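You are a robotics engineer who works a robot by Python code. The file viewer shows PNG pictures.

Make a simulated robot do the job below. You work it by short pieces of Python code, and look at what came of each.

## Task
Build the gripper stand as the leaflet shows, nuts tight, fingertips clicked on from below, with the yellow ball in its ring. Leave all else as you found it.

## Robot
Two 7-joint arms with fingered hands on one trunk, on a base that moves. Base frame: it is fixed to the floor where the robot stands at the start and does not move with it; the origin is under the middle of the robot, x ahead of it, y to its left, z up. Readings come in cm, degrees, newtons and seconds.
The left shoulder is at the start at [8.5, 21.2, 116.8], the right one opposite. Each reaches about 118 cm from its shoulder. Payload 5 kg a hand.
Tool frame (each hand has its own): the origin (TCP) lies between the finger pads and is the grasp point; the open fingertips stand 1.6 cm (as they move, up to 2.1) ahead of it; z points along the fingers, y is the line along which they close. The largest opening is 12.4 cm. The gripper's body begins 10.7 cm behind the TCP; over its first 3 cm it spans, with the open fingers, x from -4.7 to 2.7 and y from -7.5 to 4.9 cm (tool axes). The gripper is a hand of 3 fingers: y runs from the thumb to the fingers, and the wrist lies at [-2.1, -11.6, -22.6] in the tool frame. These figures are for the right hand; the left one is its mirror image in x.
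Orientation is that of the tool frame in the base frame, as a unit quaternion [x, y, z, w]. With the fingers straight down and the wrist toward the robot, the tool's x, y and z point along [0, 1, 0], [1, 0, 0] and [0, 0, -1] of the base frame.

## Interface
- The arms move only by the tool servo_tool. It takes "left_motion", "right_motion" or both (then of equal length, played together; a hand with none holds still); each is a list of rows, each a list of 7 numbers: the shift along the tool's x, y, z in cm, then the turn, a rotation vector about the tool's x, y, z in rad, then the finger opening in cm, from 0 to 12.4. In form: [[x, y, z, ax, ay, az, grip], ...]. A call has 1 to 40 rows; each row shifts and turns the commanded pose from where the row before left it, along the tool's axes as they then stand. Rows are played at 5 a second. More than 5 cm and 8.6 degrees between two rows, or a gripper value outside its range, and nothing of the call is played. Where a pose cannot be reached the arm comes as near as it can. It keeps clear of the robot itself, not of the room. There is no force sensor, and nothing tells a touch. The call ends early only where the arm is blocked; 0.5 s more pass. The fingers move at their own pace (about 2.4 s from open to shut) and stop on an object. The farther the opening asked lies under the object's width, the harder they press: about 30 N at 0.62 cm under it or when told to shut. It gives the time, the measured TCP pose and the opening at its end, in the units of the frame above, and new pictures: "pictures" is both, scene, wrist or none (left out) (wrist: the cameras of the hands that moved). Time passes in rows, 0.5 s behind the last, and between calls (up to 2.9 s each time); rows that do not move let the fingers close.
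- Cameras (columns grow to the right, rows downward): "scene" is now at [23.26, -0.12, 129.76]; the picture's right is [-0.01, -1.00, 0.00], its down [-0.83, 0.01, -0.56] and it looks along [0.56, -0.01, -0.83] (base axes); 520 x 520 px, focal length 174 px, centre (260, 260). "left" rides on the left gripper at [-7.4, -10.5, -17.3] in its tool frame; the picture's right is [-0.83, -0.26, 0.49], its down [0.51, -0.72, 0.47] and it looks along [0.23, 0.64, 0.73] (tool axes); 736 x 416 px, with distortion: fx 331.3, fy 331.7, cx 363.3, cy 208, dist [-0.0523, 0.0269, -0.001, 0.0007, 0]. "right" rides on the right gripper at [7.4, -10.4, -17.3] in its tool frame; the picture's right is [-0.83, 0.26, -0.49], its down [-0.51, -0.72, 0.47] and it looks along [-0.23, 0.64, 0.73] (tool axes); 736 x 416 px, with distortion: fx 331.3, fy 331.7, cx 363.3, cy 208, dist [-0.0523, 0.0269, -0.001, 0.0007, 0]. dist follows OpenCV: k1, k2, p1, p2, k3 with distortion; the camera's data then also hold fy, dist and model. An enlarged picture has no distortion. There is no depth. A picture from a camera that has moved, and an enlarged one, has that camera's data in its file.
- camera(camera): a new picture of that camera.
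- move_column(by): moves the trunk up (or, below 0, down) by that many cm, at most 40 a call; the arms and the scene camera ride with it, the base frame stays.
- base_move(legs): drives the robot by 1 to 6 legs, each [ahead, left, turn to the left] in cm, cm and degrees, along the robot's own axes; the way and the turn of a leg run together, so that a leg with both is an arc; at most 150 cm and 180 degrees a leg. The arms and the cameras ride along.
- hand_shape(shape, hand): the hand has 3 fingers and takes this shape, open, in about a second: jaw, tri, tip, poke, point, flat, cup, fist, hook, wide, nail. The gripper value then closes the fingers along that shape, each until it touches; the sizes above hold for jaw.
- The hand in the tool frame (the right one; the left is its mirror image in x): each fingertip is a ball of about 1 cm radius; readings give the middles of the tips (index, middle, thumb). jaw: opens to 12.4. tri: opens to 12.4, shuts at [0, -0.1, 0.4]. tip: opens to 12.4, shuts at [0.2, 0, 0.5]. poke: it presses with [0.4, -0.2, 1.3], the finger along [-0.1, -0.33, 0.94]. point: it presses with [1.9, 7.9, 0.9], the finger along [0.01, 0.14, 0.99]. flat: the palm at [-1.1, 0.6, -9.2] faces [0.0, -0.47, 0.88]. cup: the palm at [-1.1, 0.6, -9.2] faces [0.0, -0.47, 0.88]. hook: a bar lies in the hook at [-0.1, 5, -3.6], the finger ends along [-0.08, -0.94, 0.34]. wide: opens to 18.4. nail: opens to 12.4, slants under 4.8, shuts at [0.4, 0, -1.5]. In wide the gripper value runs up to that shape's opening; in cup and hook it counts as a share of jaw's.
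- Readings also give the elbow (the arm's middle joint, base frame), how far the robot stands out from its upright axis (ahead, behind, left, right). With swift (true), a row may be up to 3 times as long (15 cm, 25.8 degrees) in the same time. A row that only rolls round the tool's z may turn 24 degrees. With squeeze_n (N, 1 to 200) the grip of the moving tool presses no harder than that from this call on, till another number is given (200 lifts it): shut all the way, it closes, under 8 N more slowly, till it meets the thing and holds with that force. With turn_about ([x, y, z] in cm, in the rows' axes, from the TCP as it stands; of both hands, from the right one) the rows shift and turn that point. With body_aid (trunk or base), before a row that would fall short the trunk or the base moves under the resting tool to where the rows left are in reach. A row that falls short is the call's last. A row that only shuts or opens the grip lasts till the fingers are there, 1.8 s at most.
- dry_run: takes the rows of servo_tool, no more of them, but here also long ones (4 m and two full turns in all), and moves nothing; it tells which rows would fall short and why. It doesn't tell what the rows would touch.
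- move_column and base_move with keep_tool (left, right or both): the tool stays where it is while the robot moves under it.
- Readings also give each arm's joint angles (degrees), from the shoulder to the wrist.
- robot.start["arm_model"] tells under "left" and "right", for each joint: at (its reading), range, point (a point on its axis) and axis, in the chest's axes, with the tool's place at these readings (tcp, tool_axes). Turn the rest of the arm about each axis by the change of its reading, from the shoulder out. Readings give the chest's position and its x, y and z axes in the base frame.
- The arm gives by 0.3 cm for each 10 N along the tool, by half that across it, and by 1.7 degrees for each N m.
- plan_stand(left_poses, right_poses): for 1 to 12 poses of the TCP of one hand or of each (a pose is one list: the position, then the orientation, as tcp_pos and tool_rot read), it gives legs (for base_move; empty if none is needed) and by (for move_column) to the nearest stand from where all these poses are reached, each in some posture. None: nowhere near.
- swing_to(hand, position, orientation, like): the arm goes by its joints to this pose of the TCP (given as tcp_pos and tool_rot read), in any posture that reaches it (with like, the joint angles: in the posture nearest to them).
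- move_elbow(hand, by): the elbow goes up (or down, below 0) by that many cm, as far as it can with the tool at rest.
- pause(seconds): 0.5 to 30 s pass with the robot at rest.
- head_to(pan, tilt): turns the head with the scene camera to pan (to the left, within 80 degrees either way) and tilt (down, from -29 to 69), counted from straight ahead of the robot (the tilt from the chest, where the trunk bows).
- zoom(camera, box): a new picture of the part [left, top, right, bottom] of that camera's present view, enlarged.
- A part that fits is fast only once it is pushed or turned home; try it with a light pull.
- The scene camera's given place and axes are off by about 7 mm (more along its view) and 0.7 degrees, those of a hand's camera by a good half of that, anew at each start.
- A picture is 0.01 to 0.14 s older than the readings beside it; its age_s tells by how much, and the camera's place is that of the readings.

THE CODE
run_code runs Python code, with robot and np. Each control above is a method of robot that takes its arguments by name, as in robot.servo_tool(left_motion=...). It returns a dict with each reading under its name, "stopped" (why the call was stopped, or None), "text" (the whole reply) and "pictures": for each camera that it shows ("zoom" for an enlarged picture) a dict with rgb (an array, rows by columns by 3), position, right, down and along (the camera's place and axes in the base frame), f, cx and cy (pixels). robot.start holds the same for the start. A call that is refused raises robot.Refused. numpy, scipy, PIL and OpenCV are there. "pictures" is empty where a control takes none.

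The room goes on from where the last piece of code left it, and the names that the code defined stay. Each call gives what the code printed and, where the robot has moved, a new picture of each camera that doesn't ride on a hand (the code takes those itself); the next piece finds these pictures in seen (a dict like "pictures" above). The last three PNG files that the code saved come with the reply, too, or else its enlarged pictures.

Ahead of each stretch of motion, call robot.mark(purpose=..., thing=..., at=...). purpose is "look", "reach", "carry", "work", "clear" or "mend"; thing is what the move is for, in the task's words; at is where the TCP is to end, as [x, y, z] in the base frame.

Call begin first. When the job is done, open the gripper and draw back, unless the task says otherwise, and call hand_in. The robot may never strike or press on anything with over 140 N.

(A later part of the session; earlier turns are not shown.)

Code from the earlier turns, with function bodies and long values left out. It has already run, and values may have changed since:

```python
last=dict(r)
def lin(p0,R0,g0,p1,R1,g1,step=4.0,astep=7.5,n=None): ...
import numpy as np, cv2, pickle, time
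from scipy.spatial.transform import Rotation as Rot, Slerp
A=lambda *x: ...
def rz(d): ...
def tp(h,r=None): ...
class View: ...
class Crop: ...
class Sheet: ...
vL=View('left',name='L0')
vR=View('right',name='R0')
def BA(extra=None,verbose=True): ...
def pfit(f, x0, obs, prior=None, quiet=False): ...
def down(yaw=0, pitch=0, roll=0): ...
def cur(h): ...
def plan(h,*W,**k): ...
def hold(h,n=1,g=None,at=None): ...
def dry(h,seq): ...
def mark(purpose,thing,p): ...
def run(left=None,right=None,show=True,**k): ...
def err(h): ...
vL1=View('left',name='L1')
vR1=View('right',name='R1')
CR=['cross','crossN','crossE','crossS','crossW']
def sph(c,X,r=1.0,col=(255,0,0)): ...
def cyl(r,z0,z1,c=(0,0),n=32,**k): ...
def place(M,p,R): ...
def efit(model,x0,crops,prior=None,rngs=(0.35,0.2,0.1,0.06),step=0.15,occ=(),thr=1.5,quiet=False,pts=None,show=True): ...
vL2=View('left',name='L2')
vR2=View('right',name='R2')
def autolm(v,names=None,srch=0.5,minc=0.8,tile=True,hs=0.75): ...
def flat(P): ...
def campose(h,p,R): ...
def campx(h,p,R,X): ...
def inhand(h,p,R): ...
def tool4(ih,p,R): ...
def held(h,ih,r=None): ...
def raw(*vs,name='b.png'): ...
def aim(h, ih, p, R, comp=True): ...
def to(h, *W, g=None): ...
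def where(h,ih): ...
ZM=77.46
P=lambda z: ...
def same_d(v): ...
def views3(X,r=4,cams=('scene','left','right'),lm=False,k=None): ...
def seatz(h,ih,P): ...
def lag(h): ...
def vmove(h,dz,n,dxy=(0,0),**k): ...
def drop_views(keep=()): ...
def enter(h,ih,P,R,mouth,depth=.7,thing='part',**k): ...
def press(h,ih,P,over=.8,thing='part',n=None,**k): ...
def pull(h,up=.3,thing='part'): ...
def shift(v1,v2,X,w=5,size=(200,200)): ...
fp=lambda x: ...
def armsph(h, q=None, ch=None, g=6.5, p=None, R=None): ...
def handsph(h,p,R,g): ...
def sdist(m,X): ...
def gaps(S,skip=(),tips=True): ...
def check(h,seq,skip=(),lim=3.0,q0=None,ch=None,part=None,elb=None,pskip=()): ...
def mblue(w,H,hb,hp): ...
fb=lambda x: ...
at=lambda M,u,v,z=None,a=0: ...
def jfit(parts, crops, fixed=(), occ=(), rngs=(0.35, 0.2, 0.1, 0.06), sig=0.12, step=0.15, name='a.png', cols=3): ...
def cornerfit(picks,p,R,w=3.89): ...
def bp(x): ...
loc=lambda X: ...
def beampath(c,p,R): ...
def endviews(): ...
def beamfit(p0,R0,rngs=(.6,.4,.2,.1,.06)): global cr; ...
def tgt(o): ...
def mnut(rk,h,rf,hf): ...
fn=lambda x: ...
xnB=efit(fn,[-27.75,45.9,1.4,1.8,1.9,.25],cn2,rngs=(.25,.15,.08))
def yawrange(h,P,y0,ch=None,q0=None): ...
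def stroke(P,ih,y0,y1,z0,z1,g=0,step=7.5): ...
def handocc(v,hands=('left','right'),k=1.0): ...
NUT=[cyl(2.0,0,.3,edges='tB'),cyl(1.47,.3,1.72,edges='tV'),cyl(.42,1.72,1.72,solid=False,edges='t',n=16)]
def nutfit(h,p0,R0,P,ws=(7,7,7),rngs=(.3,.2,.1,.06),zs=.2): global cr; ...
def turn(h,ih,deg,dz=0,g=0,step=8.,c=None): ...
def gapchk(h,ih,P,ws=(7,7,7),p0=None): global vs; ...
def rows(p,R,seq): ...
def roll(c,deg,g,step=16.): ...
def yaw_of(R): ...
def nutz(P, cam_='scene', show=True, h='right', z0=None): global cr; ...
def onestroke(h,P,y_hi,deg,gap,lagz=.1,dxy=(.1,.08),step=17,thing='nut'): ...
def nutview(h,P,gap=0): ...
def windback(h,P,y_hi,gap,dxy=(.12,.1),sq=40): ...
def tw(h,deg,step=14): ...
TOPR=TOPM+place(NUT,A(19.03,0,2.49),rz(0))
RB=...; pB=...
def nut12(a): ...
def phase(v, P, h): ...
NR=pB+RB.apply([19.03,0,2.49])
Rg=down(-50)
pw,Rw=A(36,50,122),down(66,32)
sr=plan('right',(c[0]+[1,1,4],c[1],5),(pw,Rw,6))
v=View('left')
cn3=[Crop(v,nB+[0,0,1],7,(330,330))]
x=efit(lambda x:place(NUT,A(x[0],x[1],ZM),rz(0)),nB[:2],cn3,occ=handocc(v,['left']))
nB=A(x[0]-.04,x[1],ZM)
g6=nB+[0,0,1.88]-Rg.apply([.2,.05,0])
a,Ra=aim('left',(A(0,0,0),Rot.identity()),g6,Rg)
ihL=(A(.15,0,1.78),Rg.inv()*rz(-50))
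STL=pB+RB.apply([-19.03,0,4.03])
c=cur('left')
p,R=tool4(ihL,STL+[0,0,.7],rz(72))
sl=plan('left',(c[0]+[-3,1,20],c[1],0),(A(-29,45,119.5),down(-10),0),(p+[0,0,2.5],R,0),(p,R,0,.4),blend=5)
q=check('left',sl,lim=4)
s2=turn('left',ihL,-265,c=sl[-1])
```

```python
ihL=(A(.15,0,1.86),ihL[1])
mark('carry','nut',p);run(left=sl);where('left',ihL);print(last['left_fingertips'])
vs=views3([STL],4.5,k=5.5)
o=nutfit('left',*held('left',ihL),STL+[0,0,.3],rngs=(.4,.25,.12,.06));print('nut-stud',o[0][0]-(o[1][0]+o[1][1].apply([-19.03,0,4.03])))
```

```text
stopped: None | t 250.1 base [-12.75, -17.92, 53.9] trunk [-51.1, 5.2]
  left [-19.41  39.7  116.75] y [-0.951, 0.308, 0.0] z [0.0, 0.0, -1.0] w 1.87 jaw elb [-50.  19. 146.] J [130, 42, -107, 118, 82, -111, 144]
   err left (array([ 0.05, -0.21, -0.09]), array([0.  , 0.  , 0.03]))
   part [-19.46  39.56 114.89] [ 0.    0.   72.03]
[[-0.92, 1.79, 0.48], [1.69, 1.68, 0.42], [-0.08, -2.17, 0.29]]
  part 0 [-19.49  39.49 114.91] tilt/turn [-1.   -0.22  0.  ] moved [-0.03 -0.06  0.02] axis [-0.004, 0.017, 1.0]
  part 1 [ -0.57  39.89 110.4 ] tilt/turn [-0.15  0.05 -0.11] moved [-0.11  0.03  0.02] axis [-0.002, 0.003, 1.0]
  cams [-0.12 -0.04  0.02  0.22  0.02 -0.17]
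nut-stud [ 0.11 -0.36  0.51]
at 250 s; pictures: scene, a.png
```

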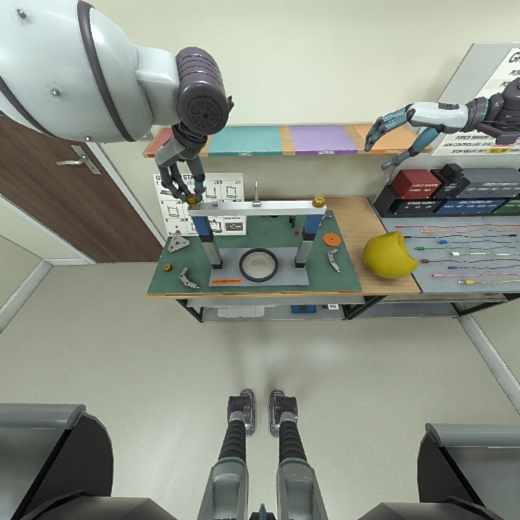

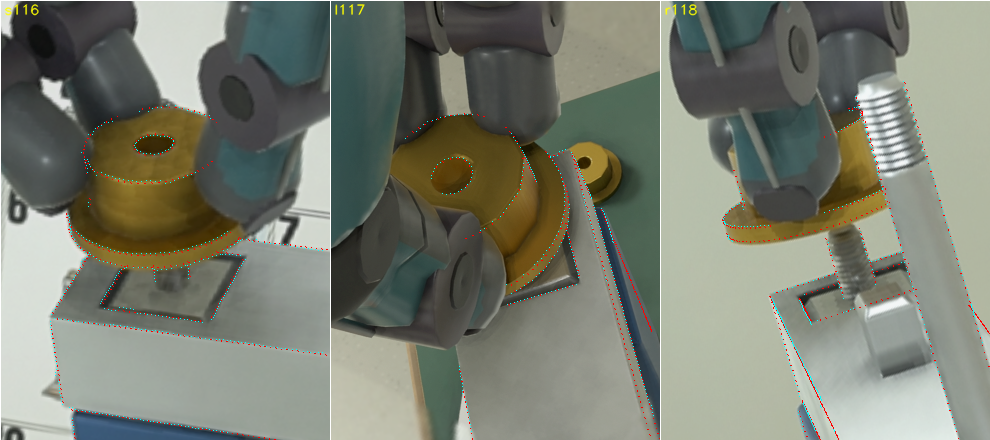

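```python
pB,RB=o[1];STL=pB+RB.apply([-19.03,0,4.03]);ihL=inhand('left',*o[0])
a,Ra=aim('left',ihL,STL+[0,0,.3],rz(72))
run(left=to('left',(a,Ra,2)),show=False);print(held('left',ihL)[0]-STL)
vs=views3([STL],4.5,k=5.5)
o=nutfit('left',*held('left',ihL),STL+[0,0,.3]);d=o[0][0]-(o[1][0]+o[1][1].apply([-19.03,0,4.03]));print('nut-stud',d)
```

```text
[ 0.07 -0.12  0.23]
  part 0 [-19.55  39.83 114.69] tilt/turn [-0.49 -0.22  0.  ] moved [-0.01  0.1   0.06] axis [-0.001, 0.011, 1.0]
  part 1 [ -0.6   39.87 110.42] tilt/turn [ 0.01  0.04 -0.01] moved [-0.03 -0.01  0.02] axis [-0.001, 0.003, 1.0]
  cams [-0.1  -0.06  0.    0.2   0.11 -0.13]
nut-stud [ 0.09 -0.02  0.26]
at 252 s; pictures: scene, a.png
```

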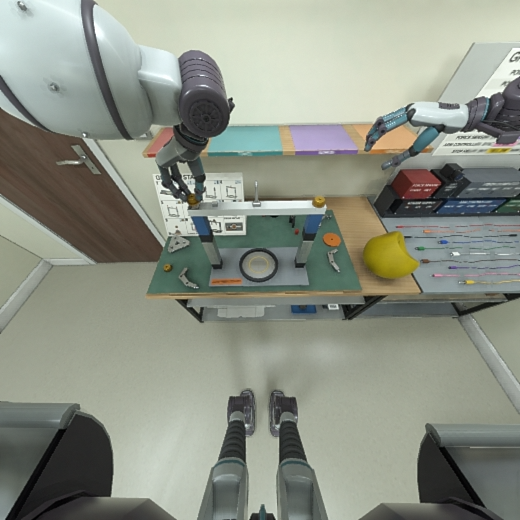

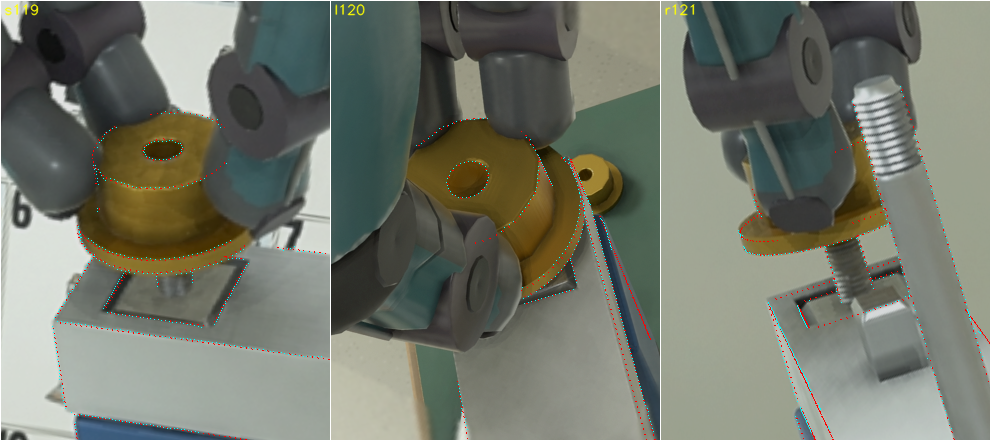

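```python
ihL=inhand('left',*o[0]);l0=lag('left')
mark('carry','nut',cur('left')[0]-[0,0,1.4])
vmove('left',-.85,3,(-.08,.01))
if lag('left')-l0<.28:
    vmove('left',-.6,2);print('gap',held('left',ihL)[0][2]-112.9)
    s=turn('left',ihL,-265,-.05);mark('work','nut',s[-1][0]);run(left=s);print(last['left_fingertips'])
    GAP,c_=nutz(STL,h='left',z0=.52);sh=Sheet([c_])
```

```text
left tcp [-19.41  40.07 115.54] err [ 0.24 -0.18 -0.25] [0.01 0.18 0.21] w 1.87
   left tcp [-19.4   40.13 115.26] err [ 0.25 -0.12  0.07] [0.07 0.27 0.07] w 1.97
gap 0.5790504201467712
stopped: None | t 261.1 base [-12.74, -17.92, 53.9] trunk [-51.1, 5.2]
  left [-19.64  39.99 115.18] y [-0.224, -0.975, 0.009] z [-0.017, -0.005, -1.0] w 2.03 jaw elb [-47.  22. 144.] J [125, 38, -110, 93, 127, -110, -138]
   err left (array([ 0.18, -0.28,  0.04]), array([-0.  ,  0.01,  0.08]))
[[-0.92, 1.75, 0.42], [1.48, 1.66, 0.51], [-0.09, -2.21, 0.26]]
  nut gap 0.512 beam shift [-0.01  0.24]
at 261 s; pictures: scene, a.png
```

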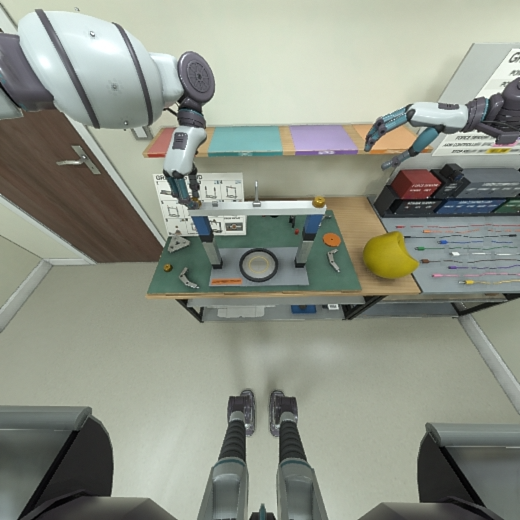

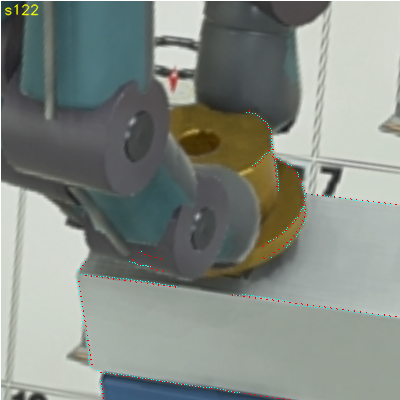

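```python
def windback(h,P,y_hi,gap,lag3,sq=25):
    c=cur(h);ctr=A(P[0],P[1],P[2]-1.54+gap+1.78)-A(lag3)
    y=yaw_of(c[1]);s=hold(h,1,4.2);s+=[(ctr,down(y+5),4.2)];s+=roll(s[-1],(y_hi-y-5)%360,4.2,23);s+=hold(h,1,0,at=s[-1])
    mark('work','nut',ctr);r=run(**{h:s},show=False,squeeze_n=sq);print('  wound',h,r['stopped'],'err',*err(h),'w',last[h+'_width'],last[h+'_fingertips']);return r
LAGL=(.15,-.22,-.08);CH=[];GAP=.51
for k in range(4):
    r=windback('left',STL,75,GAP-.04,LAGL)
    if r['stopped']: break
    GAP,c_=nutz(STL,h='left',z0=GAP);CH.append(c_)
    if GAP<.16: break
    tw('left',270,17);GAP-=.094
    if last['stopped'] or abs(last['left_fingertips'][2][0])>.45 or last['left_width']<1.3: break
sh=Sheet(CH,2)
```

```text
wound left None err [ 0.16 -0.23 -0.13] [0.14 0.6  0.08] w 2.34 [[-0.9, 2.14, 0.55], [1.49, 1.56, 0.47], [0.0, -2.67, 0.21]]
  nut gap 0.508 beam shift [-0.02  0.16]
   left yaw 165.4 stopped None err [ 0.11 -0.09 -0.14] [-0.  -0.   0.4] w 1.83 [[-0.82, 1.74, 0.5], [1.65, 1.5, 0.39], [0.0, -2.24, 0.32]]
  wound left None err [ 0.08 -0.22  0.03] [-0.06  0.32  0.08] w 2.26 [[-0.91, 1.82, 0.55], [1.56, 1.6, 0.49], [-0.03, -2.71, 0.37]]
  nut gap 0.41 beam shift [-0.02  0.18]
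   left yaw 165.3 stopped None err [ 0.16 -0.26  0.01] [0.09 0.13 0.3 ] w 1.84 [[-0.89, 1.75, 0.55], [1.64, 1.42, 0.4], [-0.08, -2.28, 0.34]]
  wound left None err [ 0.11 -0.17 -0.02] [0.07 0.09 0.33] w 1.81 [[-0.89, 1.75, 0.55], [1.42, 1.43, 0.5], [0.0, -2.49, 0.38]]
  nut gap 0.292 beam shift [-0.01  0.16]
   left yaw 165.4 stopped None err [ 0.23 -0.23  0.06] [-0.11 -0.02  0.4 ] w 1.6 [[-0.89, 1.75, 0.55], [1.59, 1.36, 0.41], [0.06, -2.25, 0.28]]
  wound left None err [ 0.2  -0.27 -0.1 ] [0.04 0.25 0.08] w 2.13 [[-0.87, 1.92, 0.42], [1.64, 1.46, 0.46], [-0.02, -2.39, 0.31]]
  nut gap 0.218 beam shift [-0.04  0.18]
   left yaw 165.4 stopped None err [ 0.34 -0.02 -0.28] [-0.  -0.   0.4] w 1.94 [[-0.87, 1.92, 0.42], [1.64, 1.46, 0.46], [-0.13, -2.33, 0.28]]
at 304 s; pictures: scene, a.png
```

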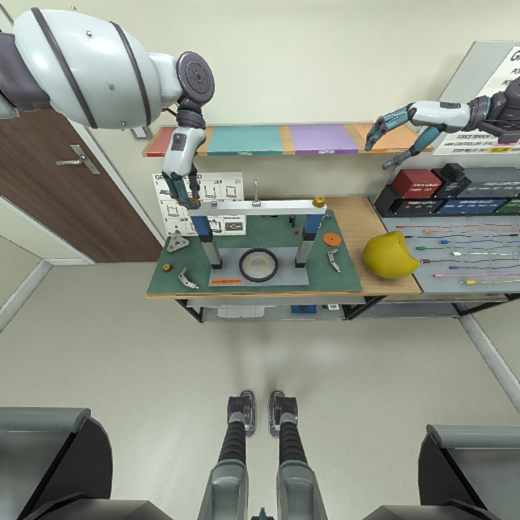

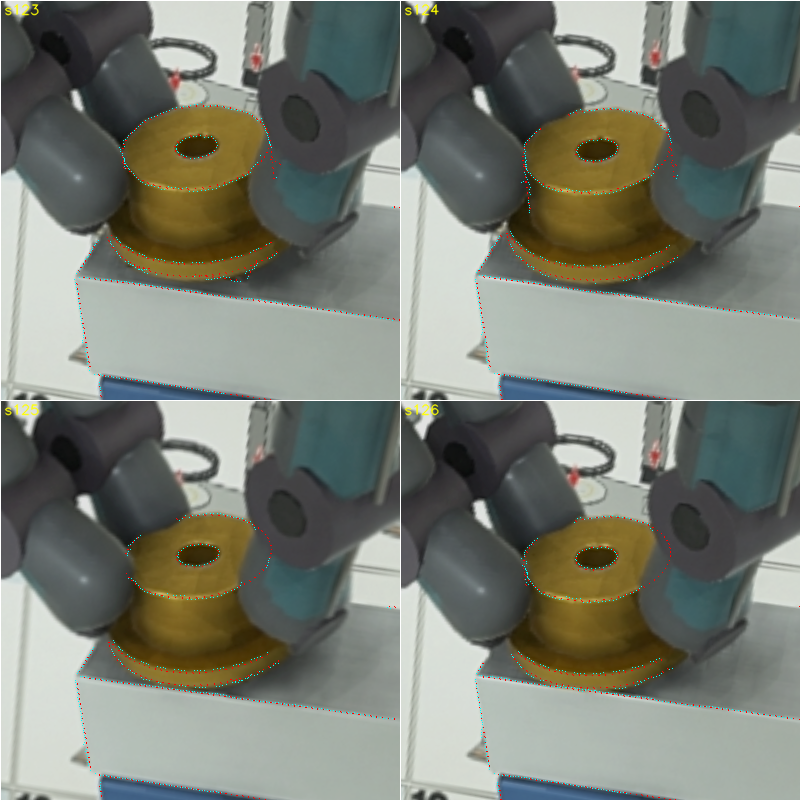

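```python
def thumbx(h): return last[h+'_fingertips'][2][0]
def finish(h,first,total):
    done=0
    if first: tw(h,first,17);done=first
    while done<total and abs(thumbx(h))<.42 and not last['stopped'] and last[h+'_width']>1.3:
        tw(h,22,11);done+=22
    print('turned',done,'thumb x',thumbx(h));return abs(thumbx(h))>=.42
r=windback('left',STL,75,.1,LAGL,sq=40)
GAP,c_=nutz(STL,h='left',z0=.125);sh=Sheet([c_])
tight=finish('left',160,270)
```

```text
wound left None err [ 0.32 -0.01 -0.26] [0.13 0.19 0.33] w 1.91 [[-1.0, 1.79, 0.46], [1.54, 1.49, 0.45], [0.07, -2.11, 0.25]]
  nut gap 0.116 beam shift [-0.04  0.18]
   left yaw -84.8 stopped None err [ 0.37 -0.   -0.26] [ 0.62 -0.03  0.2 ] w 1.79 [[-1.0, 1.79, 0.46], [1.48, 1.46, 0.46], [-0.12, -2.25, 0.3]]
   left yaw -106.6 stopped None err [ 0.34  0.   -0.26] [0.23 0.12 0.37] w 1.75 [[-0.95, 1.88, 0.49], [1.48, 1.46, 0.46], [-0.11, -2.24, 0.3]]
   left yaw -128.5 stopped None err [ 0.18 -0.1  -0.01] [0.08 0.08 0.53] w 1.72 [[-0.95, 1.88, 0.49], [1.59, 1.41, 0.34], [-0.11, -2.24, 0.3]]
   left yaw -150.4 stopped None err [ 0.24 -0.14 -0.11] [-0.12  0.19  0.58] w 1.71 [[-0.71, 1.89, 0.6], [1.55, 1.44, 0.49], [-0.34, -2.19, 0.34]]
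   left yaw -172.0 stopped None err [ 0.31 -0.19 -0.05] [-0.26  0.02  1.02] w 1.71 [[-0.73, 1.98, 0.54], [1.5, 1.37, 0.4], [-0.51, -2.19, 0.23]]
turned 248 thumb x -0.51
at 318 s; pictures: scene, a.png
```

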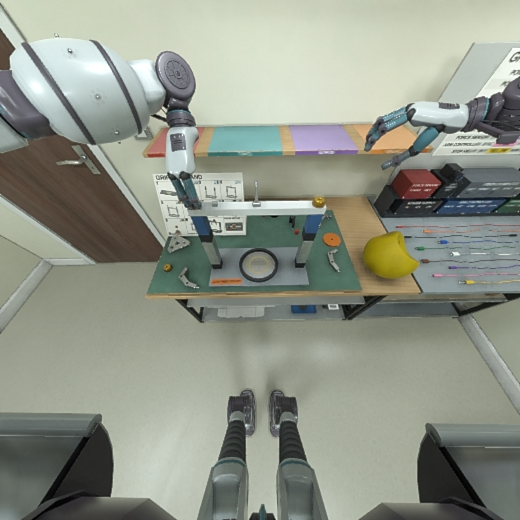

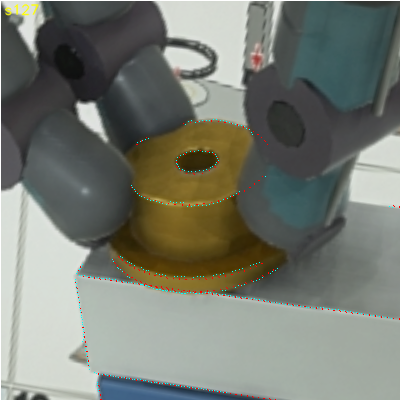

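```python
NL=pB+RB.apply([-19.03,0,2.49])
def ph(h,N):
    v=View(h);v.look(N+[0,0,1],2.3,6);return phase(v,N,h)
a,c0=ph('left',NL);CH=[c0]
tw('left',12,6);a,c1=ph('left',NL);CH.append(c1)
sh=Sheet(CH,2)
```

```text
phase 12.8 contrast 1.21 [-19.61  39.52 112.86]
   left yaw 176.3 stopped None err [ 0.37 -0.12 -0.02] [-0.14  0.08  1.3 ] w 1.72 [[-0.75, 2.17, 0.48], [1.7, 1.21, 0.4], [0.35, -2.13, 0.27]]
  phase 8.2 contrast 1.14 [-19.74  39.41 112.86]
at 319 s; pictures: scene, a.png
```

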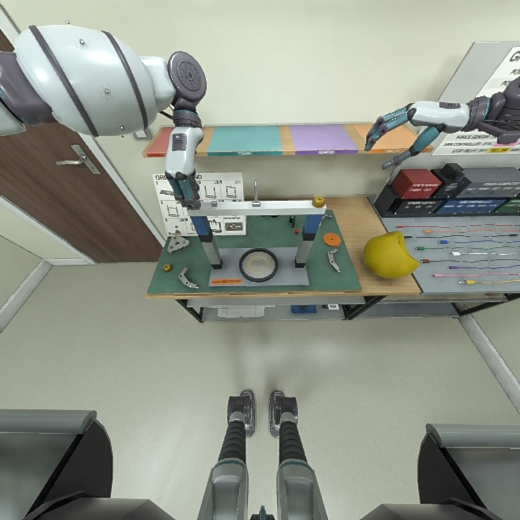

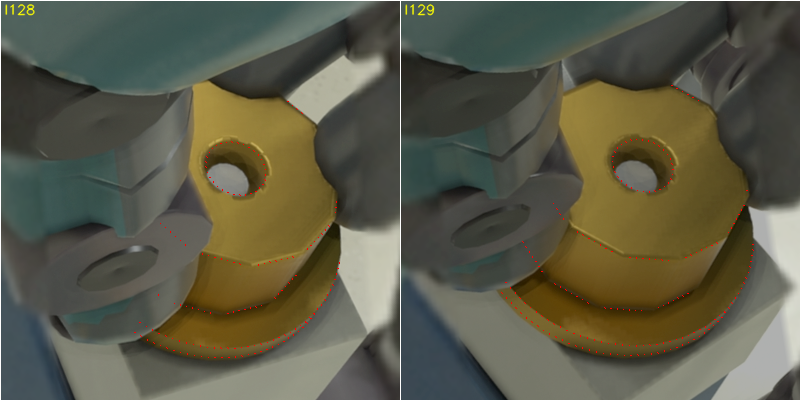

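```python
r=windback('left',STL,-135,0,(.25,-.1,-.08),sq=50)
a,c0=ph('left',NL);CH=[c0]
for k in range(2):
    tw('left',12,6);a,c1=ph('left',NL);CH.append(c1)
    if abs(thumbx('left'))>.6 or last['left_width']<1.3: break
sh=Sheet(CH,3)
```

```text
wound left None err [ 0.16 -0.2   0.03] [ 0.07 -0.09  0.41] w 2.37 [[-0.83, 2.21, 0.49], [1.63, 1.73, 0.47], [-0.06, -2.58, 0.22]]
  phase 9.1 contrast 1.16 [-19.37  39.57 112.86]
   left yaw -146.1 stopped None err [ 0.11 -0.11  0.02] [ 0.06 -0.09  0.94] w 1.97 [[-0.93, 1.86, 0.5], [1.61, 1.59, 0.43], [-0.4, -2.1, 0.24]]
  phase 8.9 contrast 1.24 [-19.49  39.51 112.86]
   left yaw -158.1 stopped None err [ 0.16 -0.11  0.03] [-0.09 -0.31  0.87] w 1.89 [[-1.02, 1.97, 0.49], [1.63, 1.46, 0.39], [-0.67, -1.94, 0.27]]
  phase 27.6 contrast 1.05 [-19.53  39.31 112.86]
at 325 s; pictures: scene, a.png
```

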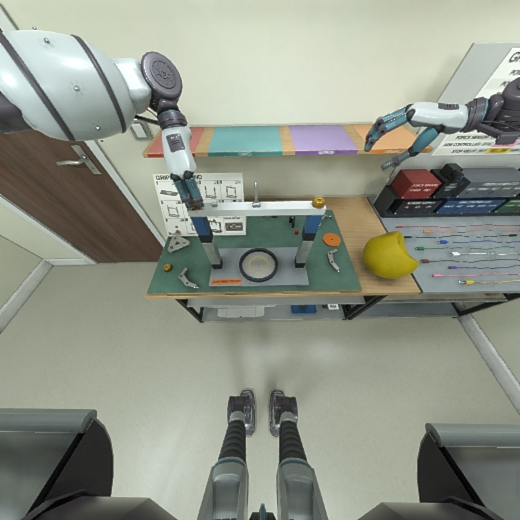

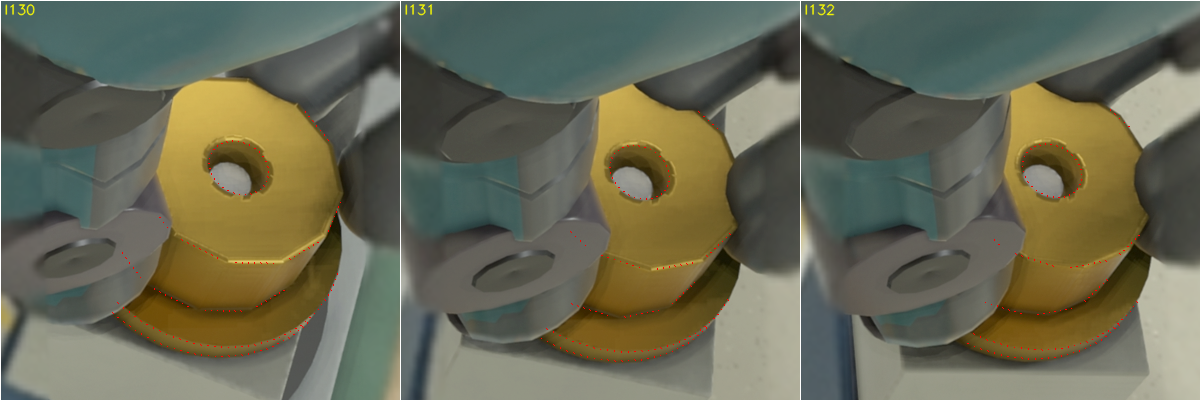

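```python
c=cur('left');s=hold('left',1,4.4);s+=lin(c[0],c[1],4.4,c[0]+[0,0,3.3],c[1],4.4,n=3)
mark('clear','nut',s[-1][0]);run(left=s,show=False)
a,c0=ph('left',NL)
NR=pB+RB.apply([19.03,0,2.49]);OBST['beam']=place(TOPR[:6]+TOPR[-3:-1]+place(NUT[:2],A(-19.03,0,2.49),rz(0)),pB,RB)
c=cur('left');pz=NR+[0,0,1.78]-A(.15,0,-.15)
sl=plan('left',(c[0]+[3,0,8],down(-140),4.4),(A(15,40,126),down(-90),4.4),(pz+[0,0,3.3],down(-80),4.4,.6),blend=5)
check('left',sl,lim=4);dry('left',sl);sh=Sheet([c0])
```

```text
phase 11.6 contrast 1.07 [-19.46  39.43 112.86]
left 17 rows ikerr 0.0 end J [109.  23. -83. 101.  94. -61.  -1.] elb [-36.  28. 135.] | gaps: beam 2.5(tip@16), blueR 3.2(tip@16), blueL 3.7(tip@0)
left 17 rows: every row is in reach
left fingertips at the last pose, as now bent (base frame): [[40.7, 19.9, 117.5], [41.7, 22.1, 117.6], [35.2, 23.4, 117.7]]
at 328 s; pictures: scene, a.png
```

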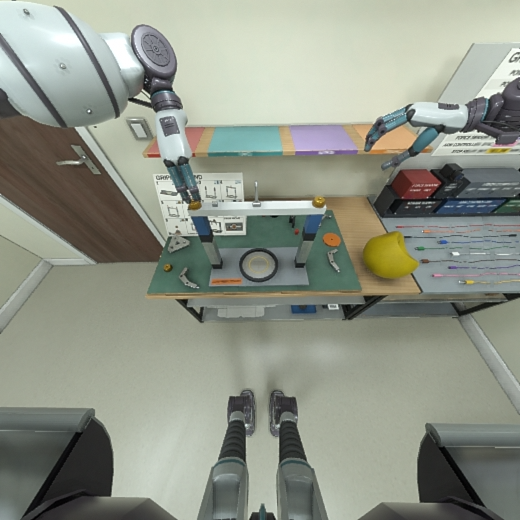

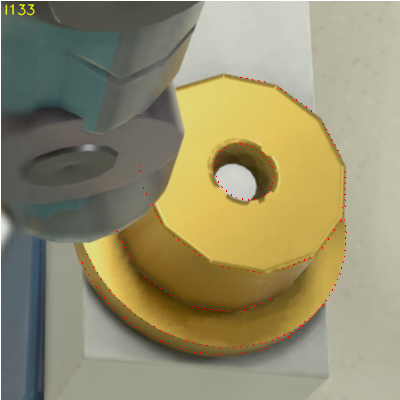

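```python
v=View('left');autolm(v,CR+['labelSW','F1a','F1b','nutA','matSW'],srch=.9)
mark('reach','nut',pz);run(left=sl)
v=View('left');autolm(v,CR+['F2a','F2b','labelSW'],srch=.9)
LIVE-={'nutB'};LIVE|={'F2a','F2b'}
BA(flat,False)
a,c0=ph('left',NR);sh=Sheet([c0])
```

```text
l134 cross(0.11,-0.43;0.97) crossW(0.14,-0.44;0.92) F1a(0.23,-0.45;1.00) F1b(0.22,-0.43;0.99) nutA(0.22,-0.41;0.97) matSW(0.10,-0.19;0.87)
stopped: None | t 331.5 base [-12.75, -17.92, 53.9] trunk [-51.1, 5.2]
  left [ 18.41  40.08 118.02] y [0.984, 0.179, -0.004] z [-0.005, 0.004, -1.0] w 4.46 jaw elb [-31.  23. 156.] J [141, 17, -121, 101, 130, -31, -17]
   err left (array([ 0.11,  0.14, -0.14]), array([0.24, 0.27, 0.29]))
l135 
  big l134 matSW [-0.08 -0.08]
cost 70.6 n 292
scene [-0.09 -1.05 -0.09  0.53 -0.73 -0.  ] +- [0.16 0.22 0.14 0.14 0.11 0.07]
left [-0.04 -0.02 -0.23  0.1  -0.32  0.11] +- [0.09 0.09 0.09 0.07 0.08 0.06]
right [-0.64  0.42 -0.34  0.07 -0.39  0.19] +- [0.08 0.07 0.08 0.07 0.06 0.06]
  phase 16.8 contrast 1.11 [ 18.54  39.59 112.93]
at 332 s; pictures: scene, a.png
```

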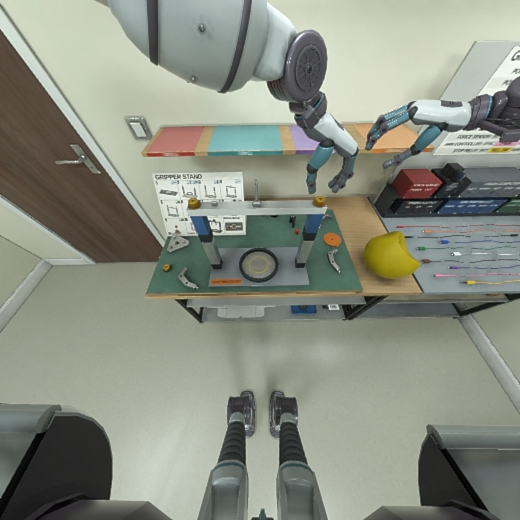

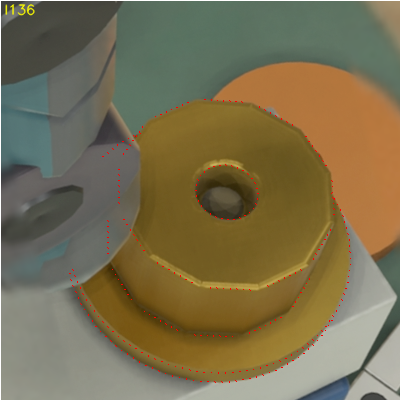

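```python
N=A(18.54,39.62,NR[2]);a,Ra=aim('left',(A(.15,0,1.78),Rot.identity()),N,tp('left')[1]);c=cur('left')
s=to('left',(a,c[1],4));s+=hold('left',1,0,at=s[-1]);mark('work','nut',a);run(left=s,squeeze_n=45);print(last['left_fingertips'])
CH=[c0]
for k in range(3):
    tw('left',12,6);a,c1=ph('left',N);CH.append(c1)
    if abs(thumbx('left'))>.6 or last['left_width']<1.3: break
sh=Sheet(CH,4)
```

```text
stopped: None | t 334.2 base [-12.75, -17.92, 53.9] trunk [-51.1, 5.2]
  left [ 18.74  39.49 114.63] y [0.984, 0.179, -0.004] z [-0.005, 0.004, -1.0] w 1.8 jaw elb [-31.  24. 155.] J [140, 16, -123, 102, 127, -28, -15]
   err left (array([ 0.27,  0.17, -0.21]), array([0.24, 0.27, 0.29]))
[[-0.83, 1.62, 0.49], [1.49, 1.86, 0.53], [0.0, -2.07, 0.34]]
   left yaw -91.2 stopped None err [ 0.15  0.18 -0.15] [ 0.1  -0.05  0.84] w 1.48 [[-0.69, 1.64, 0.51], [1.68, 1.69, 0.43], [-0.49, -2.02, 0.46]]
  phase 15.3 contrast 1.10 [ 18.28  39.69 112.93]
   left yaw -103.6 stopped None err [-0.13  0.01 -0.09] [ 0.09 -0.06  0.42] w 1.27 [[-0.79, 0.2, -0.03], [1.73, 2.02, 0.49], [-0.42, -1.39, 0.3]]
Traceback (most recent call last):
  File "code117", line 6, in <module>
    tw('left',12,6);a,c1=ph('left',N);CH.append(c1)
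                         ~~^^^^^^^^^^
  File "code113", line 4, in ph
    v=View(h);v.look(N+[0,0,1],2.3,6);return phase(v,N,h)
                                             ~~~~~^^^^^^^
cv2.error: OpenCV(4.12.0) /io/opencv/modules/imgproc/src/imgwarp.cpp:1703: error: (-215:Assertion failed) !_map1.empty() in function 'remap'
at 337 s; pictures: scene, 766_zoom.png, 769_zoom.png
```

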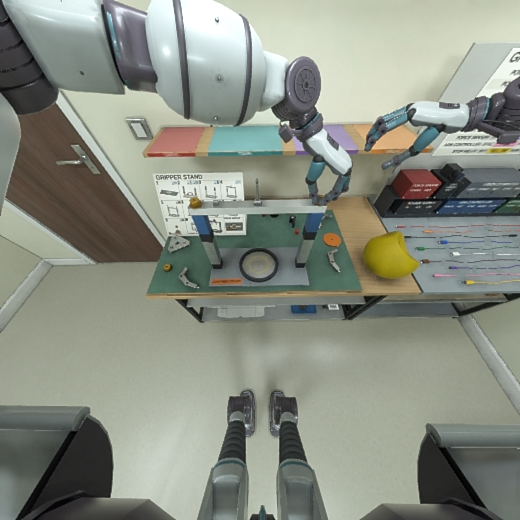

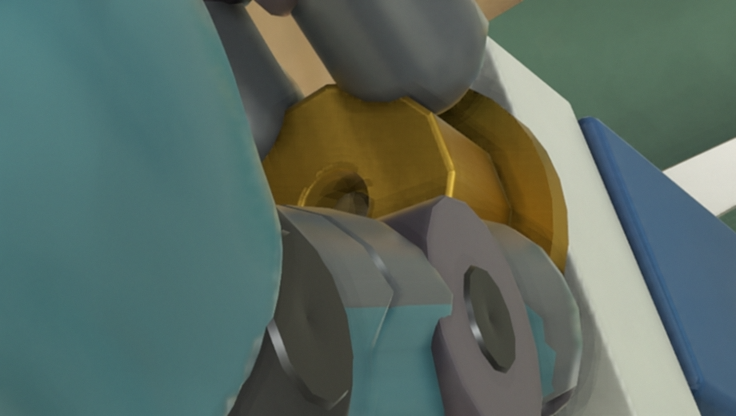

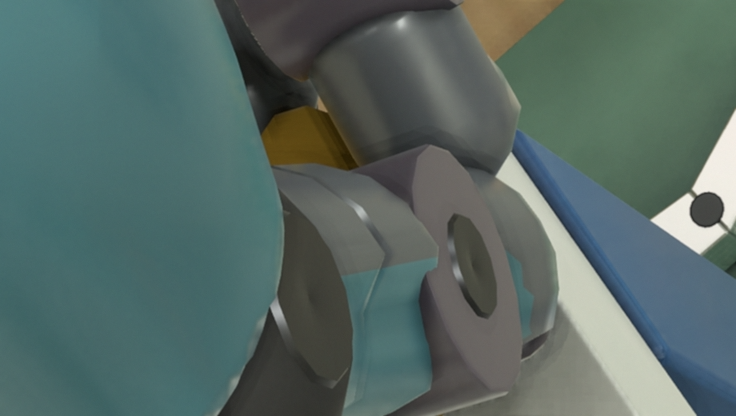

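```python
c=cur('left');s=hold('left',1,4.4)
s+=lin(c[0],c[1],4.4,A(18.32,39.72,114.88),down(-85),4.4,n=3)
mark('mend','nut',s[-1][0]);run(left=s)
v=View('left');v.look(NR+[0,0,1],2.3,6);a,c0=phase(v,NR,'left');CH=[c0]
run(left=hold('left',1,0),squeeze_n=40,show=False);print(last['left_fingertips'],last['left_width']);sh=Sheet(CH)
```

```text
stopped: None | t 339.1 base [-12.75, -17.92, 53.9] trunk [-51.1, 5.2]
  left [ 18.38  39.61 114.72] y [0.996, 0.092, -0.002] z [-0.002, 0.001, -1.0] w 4.38 jaw elb [-32.  25. 152.] J [134, 18, -118, 100, 128, -33, -22]
   err left (array([ 0.06, -0.11, -0.16]), array([0.05, 0.1 , 0.3 ]))
  phase 16.5 contrast 1.15 [ 18.56  39.76 112.93]
[[-0.72, 2.02, 0.48], [1.6, 1.93, 0.5], [0.03, -2.07, 0.32]] 2.11
at 341 s; pictures: scene, a.png
```

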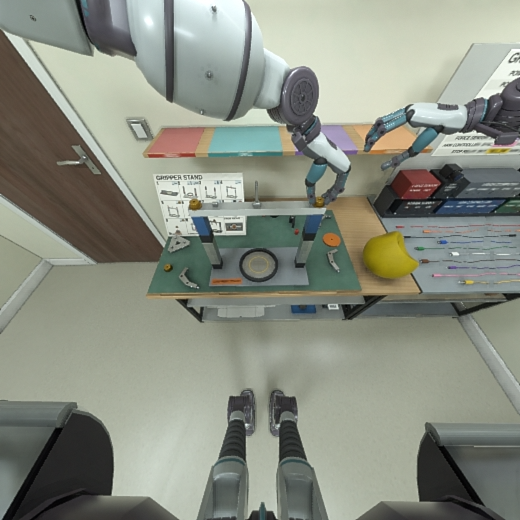

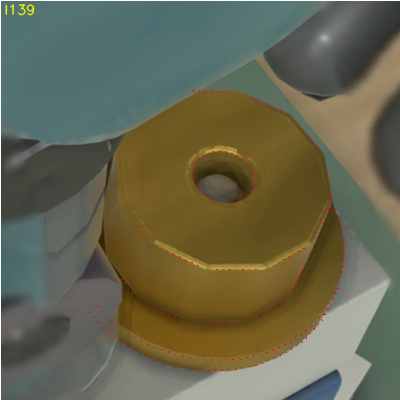

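```python
c=cur('left');mark('work','nut',c[0])
run(left=to('left',(c[0]+c[1].apply([.18,0,0]),rz(-14)*c[1],2)),show=False);print(err('left'),last['left_fingertips'])
a,c1=ph('left',N);CH.append(c1)
if last['left_width']>1.45 and abs(thumbx('left'))<.65:
    tw('left',10,5);print(last['left_fingertips'])
c=cur('left');s=hold('left',1,4.4);s+=lin(c[0],c[1],4.4,c[0]+[0,0,3.3],c[1],4.4,n=3)
mark('clear','nut',s[-1][0]);run(left=s,show=False)
a,c1=ph('left',N);CH.append(c1);sh=Sheet(CH,3)
```

```text
(array([-0.02,  0.02, -0.21]), array([ 0.13, -0.22,  0.51])) [[-0.72, 2.02, 0.48], [1.61, 1.66, 0.51], [-0.39, -2.04, 0.29]]
  phase 17.2 contrast 1.17 [ 18.33  39.67 112.93]
   left yaw -108.0 stopped None err [ 0.03  0.23 -0.19] [-0.18  0.14  1.03] w 1.79 [[-0.79, 2.13, 0.5], [1.6, 1.59, 0.39], [-0.7, -1.87, 0.23]]
[[-0.79, 2.13, 0.5], [1.6, 1.59, 0.39], [-0.7, -1.87, 0.23]]
  phase 16.2 contrast 1.11 [ 18.32  39.7  112.93]
at 345 s; pictures: scene, a.png
```

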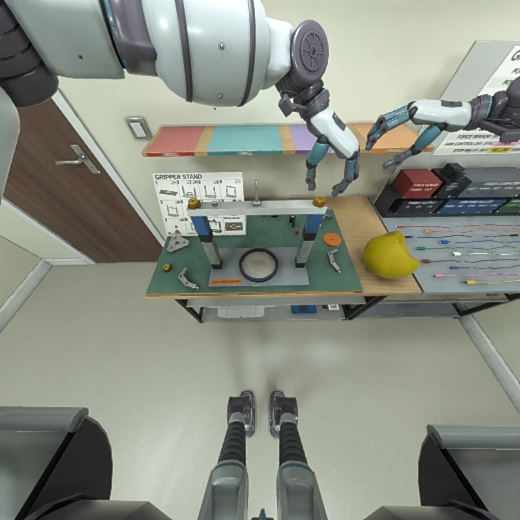

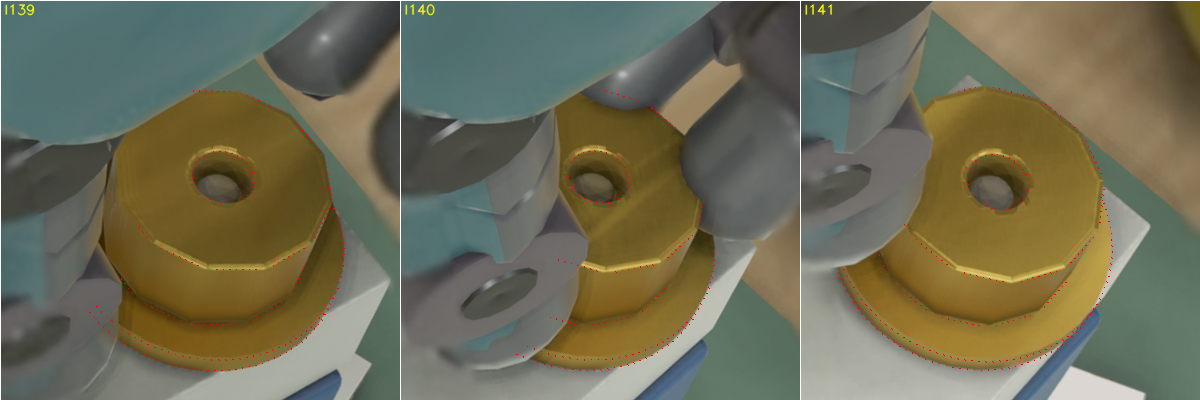

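```python
drop_views(keep=('r69','l40','l53','r20','r54'))
vH=View('scene',name='SH');vH.cover([140,190,345,300],6);autolm(vH,tile=False)
sh=Sheet([Crop(w,(-42,55.5,78.5),14,(490,440)) for w in(vH,vL,VIEWS['r69'],vL2)],2)
```

```text
SH F1a(-0.01,-0.03;0.99) F1b(0.00,-0.03;0.92) F2a(-0.02,-0.01;0.99) F2b(-0.02,-0.03;0.98) cross(-0.01,-0.02;0.96) crossE(-0.04,-0.03;0.92) crossN(-0.02,-0.05;0.95) crossS(-0.02,-0.01;0.93) crossW(-0.01,-0.02;0.98) leafnutC(-0.01,0.01;0.81) leafnutR(-0.01,0.01;0.83) lens(-0.01,0.02;0.97) matNE(-0.05,-0.08;0.95) matSW(0.13,-0.04;0.89) nutA(-0.02,-0.04;0.98)
at 345 s; pictures: a.png
```

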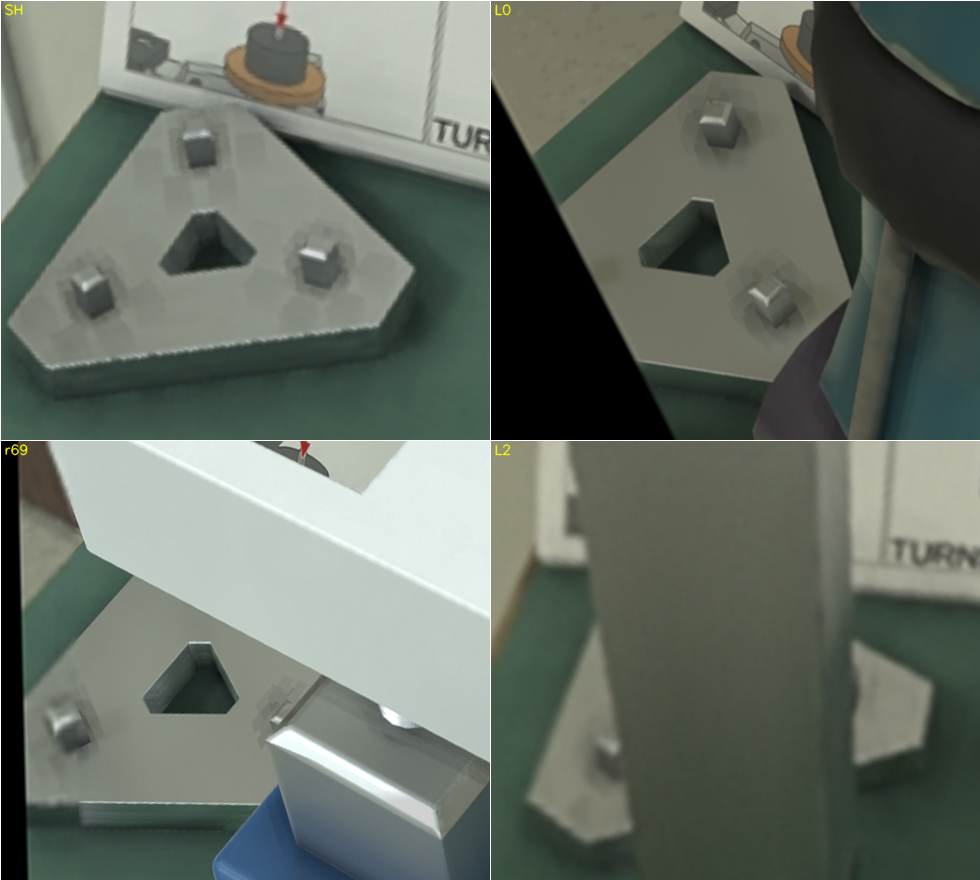

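```python
def ttri(a,b):
    # truncated triangle, corners toward 90,210,330 deg; a: long sides' distance, b: short sides' distance; ccw from the right end of the back corner
    hw=(a-b/2)/np.sin(np.radians(60))
    return np.concatenate([rz(k).apply([[hw,b,0],[-hw,b,0]])[:,:2] for k in(0,120,240)])
# order: 0 back-right,1 back-left,2 left-upper,3 left-lower,4 right-lower,5 right-upper
pk=[(('o',1,1),(162,108)),(('o',0,1),(245,106)),(('o',5,1),(415,268)),(('o',4,1),(381,326)),(('o',3,1),(46,369)),(('o',2,1),(8,323)),(('o',3,0),(57,399)),(('o',4,0),(381,357)),
(('h',1,1),(195,211)),(('h',0,1),(215,209)),(('h',5,1),(256,250)),(('h',4,1),(247,266)),(('h',3,1),(169,276)),(('h',2,1),(159,263)),(('p',0,1),(197,137)),(('p',2,1),(317,250)),(('p',1,1),(86,279)),
(('o',1,1),(709,71)),(('o',0,1),(785,80)),(('h',1,1),(694,198)),(('h',0,1),(713,201)),(('h',5,1),(729,259)),(('h',4,1),(715,276)),(('h',3,1),(640,266)),(('h',2,1),(639,247)),(('p',0,1),(714,112)),(('p',2,1),(765,291)),
(('h',1,1),(190,642)),(('h',0,1),(209,642)),(('h',5,1),(238,698)),(('h',4,1),(229,714)),(('h',3,1),(149,713)),(('h',2,1),(143,697))]
def hp(x):
    u,v,a,A1,B1,A2,B2,h,rp,hp_=x;o=[]
    for (k,i,t),_ in pk:
        o.append([*ttri(A1,B1)[i],t*h] if k=='o' else [*ttri(A2,B2)[i],h] if k=='h' else rz(120*i).apply([0,rp,h+hp_]))
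    return rz(a).apply(o)+[u,v,ZM]
xh=pfit(hp,[-42,55,30,4,6,.96,1.45,1.2,3.8,.9],[sh(*q) for _,q in pk])
sh2=Sheet([Crop(w,(18.8,68.5,79.5),10,(330,330),gamma=.6) for w in(vH,vL,vR,vR1,vR2,VIEWS['r20'])],3,'b.png')
```

```text
x [-42.48  54.06  29.95   4.03   5.99   1.     1.46   1.21   3.7    1.04] 
 sd [0.02 0.02 0.14 0.02 0.02 0.01 0.01 0.03 0.02 0.04] 
 err [0.12 0.29 0.05 0.17 0.06 0.19 0.14 0.03 0.05 0.01 0.01 0.06 0.06 0.08 0.19 0.01 0.09 0.06 0.08 0.11 0.07 0.08 0.1  0.04 0.15 0.12 0.05 0.4  0.5  0.48 0.25 0.48 0.39]
at 345 s; pictures: b.png
```

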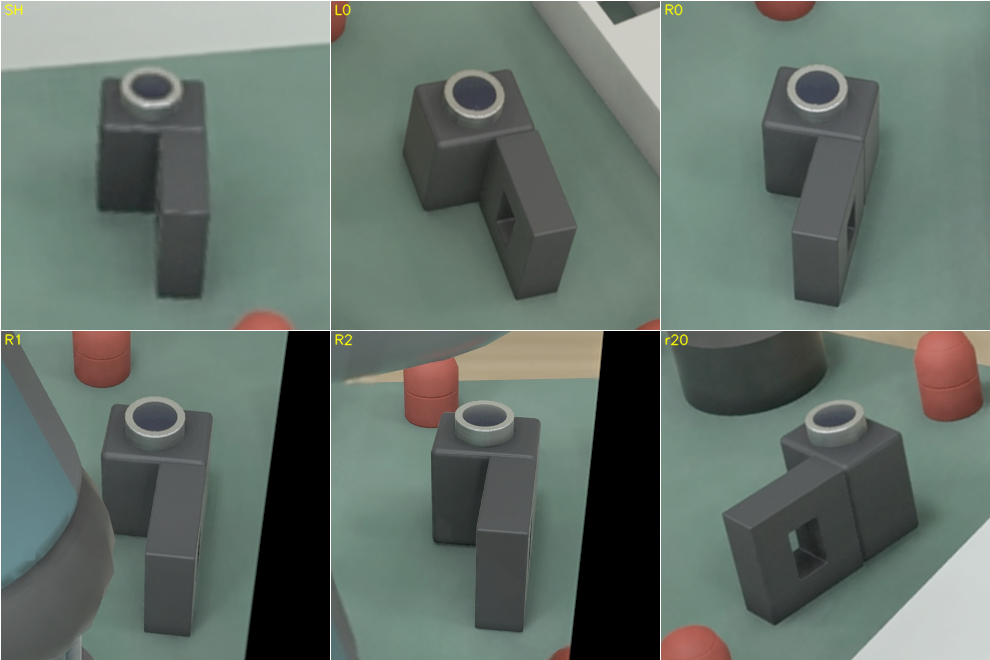

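```python
pk=[(('e',0,1),(159,211)),(('e',1,1),(209,210)),(('e',0,-1),(158,297)),(('e',1,-1),(203,297)),(('b',2,1),(101,78)),(('b',1,1),(204,80)),(('r',2,1),(103,128)),(('r',2,-1),(99,211)),
(('e',0,1),(533,235)),(('e',1,1),(576,226)),(('e',0,-1),(517,298)),(('e',1,-1),(557,291)),(('b',2,1),(414,86)),(('b',1,1),(512,69)),(('r',2,1),(438,150)),(('r',2,-1),(424,210)),(('r',0,1),(497,140)),(('r',0,-1),(479,202)),
(('h',0,1,-1),(505,191)),(('h',0,1,1),(514,220)),(('h',0,-1,1),(505,248)),(('h',0,-1,-1),(497,218)),
(('e',0,1),(792,233)),(('e',1,1),(838,237)),(('e',0,-1),(795,299)),(('e',1,-1),(838,306)),(('b',2,1),(779,66)),(('b',1,1),(880,83)),(('r',2,1),(762,122)),(('r',2,-1),(767,192)),
(('e',0,1),(146,554)),(('e',1,1),(195,557)),(('e',0,-1),(144,632)),(('e',1,-1),(190,636)),(('b',2,1),(111,404)),(('b',1,1),(212,412)),(('r',2,1),(101,453)),
(('e',0,1),(723,513)),(('e',1,1),(749,529)),(('e',0,-1),(748,610)),(('e',1,-1),(774,625)),(('b',1,1),(902,433)),(('b',1,-1),(918,526)),(('r',1,1),(849,469)),(('r',1,-1),(863,565)),
(('h',1,1,1),(787,532)),(('h',1,1,-1),(814,515)),(('h',1,-1,-1),(826,561)),(('h',1,-1,1),(799,580)),(('l',),(152,87)),(('l',),(474,94)),(('l',),(817,89)),(('l',),(155,417)),(('l',),(836,413))]
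RC0=Rot.from_matrix(np.array([[0,0,1],[0,-1,0],[1,0,0]]).T)
def cp(x):
    u,v,a,W,t,H,y1,y0,yb,hx,hy,xl,yl,zl=x;o=[]
    for k,_ in pk:
        if k[0]=='l': o.append([xl,yl,zl])
        elif k[0]=='h': o.append([k[2]*hx/2,k[3]*hy/2,k[1]*t])
        else: o.append([k[2]*W/2,{'e':y1,'r':y0,'b':yb}[k[0]],[0,t,t-H][k[1]]])
    return (rz(a)*RC0).apply(o)+[u,v,ZM+W/2]
xc=pfit(cp,[18.5,67,-15,3.6,1.4,3,1.8,-2,-4,1.7,1.1,2.3,-3,0],[sh2(*q) for _,q in pk])
```

```text
x [ 18.3   66.77 -10.29   3.4    1.35   3.13   1.76  -1.89  -4.2    1.64   1.05   2.3   -3.13  -0.32] 
 sd [0.01 0.02 0.16 0.02 0.01 0.02 0.02 0.03 0.03 0.04 0.04 0.04 0.04 0.02] 
 err [0.13 0.1  0.07 0.04 0.05 0.03 0.03 0.06 0.09 0.11 0.04 0.07 0.06 0.04 0.08 0.09 0.15 0.01 0.01 0.1  0.15 0.13 0.03 0.1  0.07 0.04 0.   0.03 0.08 0.07 0.05 0.05 0.11
 0.09 0.05 0.02 0.07 0.04 0.06 0.17 0.11 0.04 0.07 0.14 0.14 0.06 0.05 0.05 0.1  0.02 0.02 0.03 0.04 0.08]
at 345 s; pictures: none, as the robot has not moved
```

```python
def mcap(r,h): return [cyl(r,0,h-r,edges='BV',n=24)]+[cyl(r*np.cos(a),h-r+r*np.sin(a)-.01,h-r+r*np.sin(a),edges='',n=16) for a in(.5,1.,1.4)]
CAPS={}
cc=[]
for n,X in dict(A=(2.9,75.6),B=(17.3,77.4),C=(20.4,61.2)).items():
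    cs=[Crop(w,(*X,79),5,(196,220)) for w in(vH,vL,vR,VIEWS['r20'],VIEWS['l40'])];cc+=cs
    CAPS[n]=efit(lambda x:place(mcap(*x[2:4])[:1],A(x[0],x[1],ZM),rz(0)),[*X,1.0,3.1],cs[:4],rngs=(.6,.4,.2,.1),step=.08,prior=lambda x:[(x[3]-3.1)/.02])
    for c_ in cs: sph(c_,A(*CAPS[n][:2],ZM+3.1-CAPS[n][2]),CAPS[n][2],(255,255,0))
sh=Sheet(cc,5)
sh2=Sheet([Crop(w,X,13,(490,440),up=(0,1,.2)) for w,X in((vR,(36.5,70.5,79)),(vL1,(-32.5,32.5,79)),(VIEWS['r20'],(35,42,79)),(vL2,(-32.5,32.5,79)))],2,'b.png')
```

```text
x [ 2.64 75.29  1.04  3.1 ] 
 sd [0.01 0.01 0.01 0.02] n 261 inl 0.86
x [17.09 77.12  1.04  3.1 ] 
 sd [0.01 0.01 0.01 0.02] n 224 inl 0.75
x [20.16 60.78  1.05  3.1 ] 
 sd [0.01 0.01 0.01 0.02] n 304 inl 0.89
at 345 s; pictures: a.png, b.png
```

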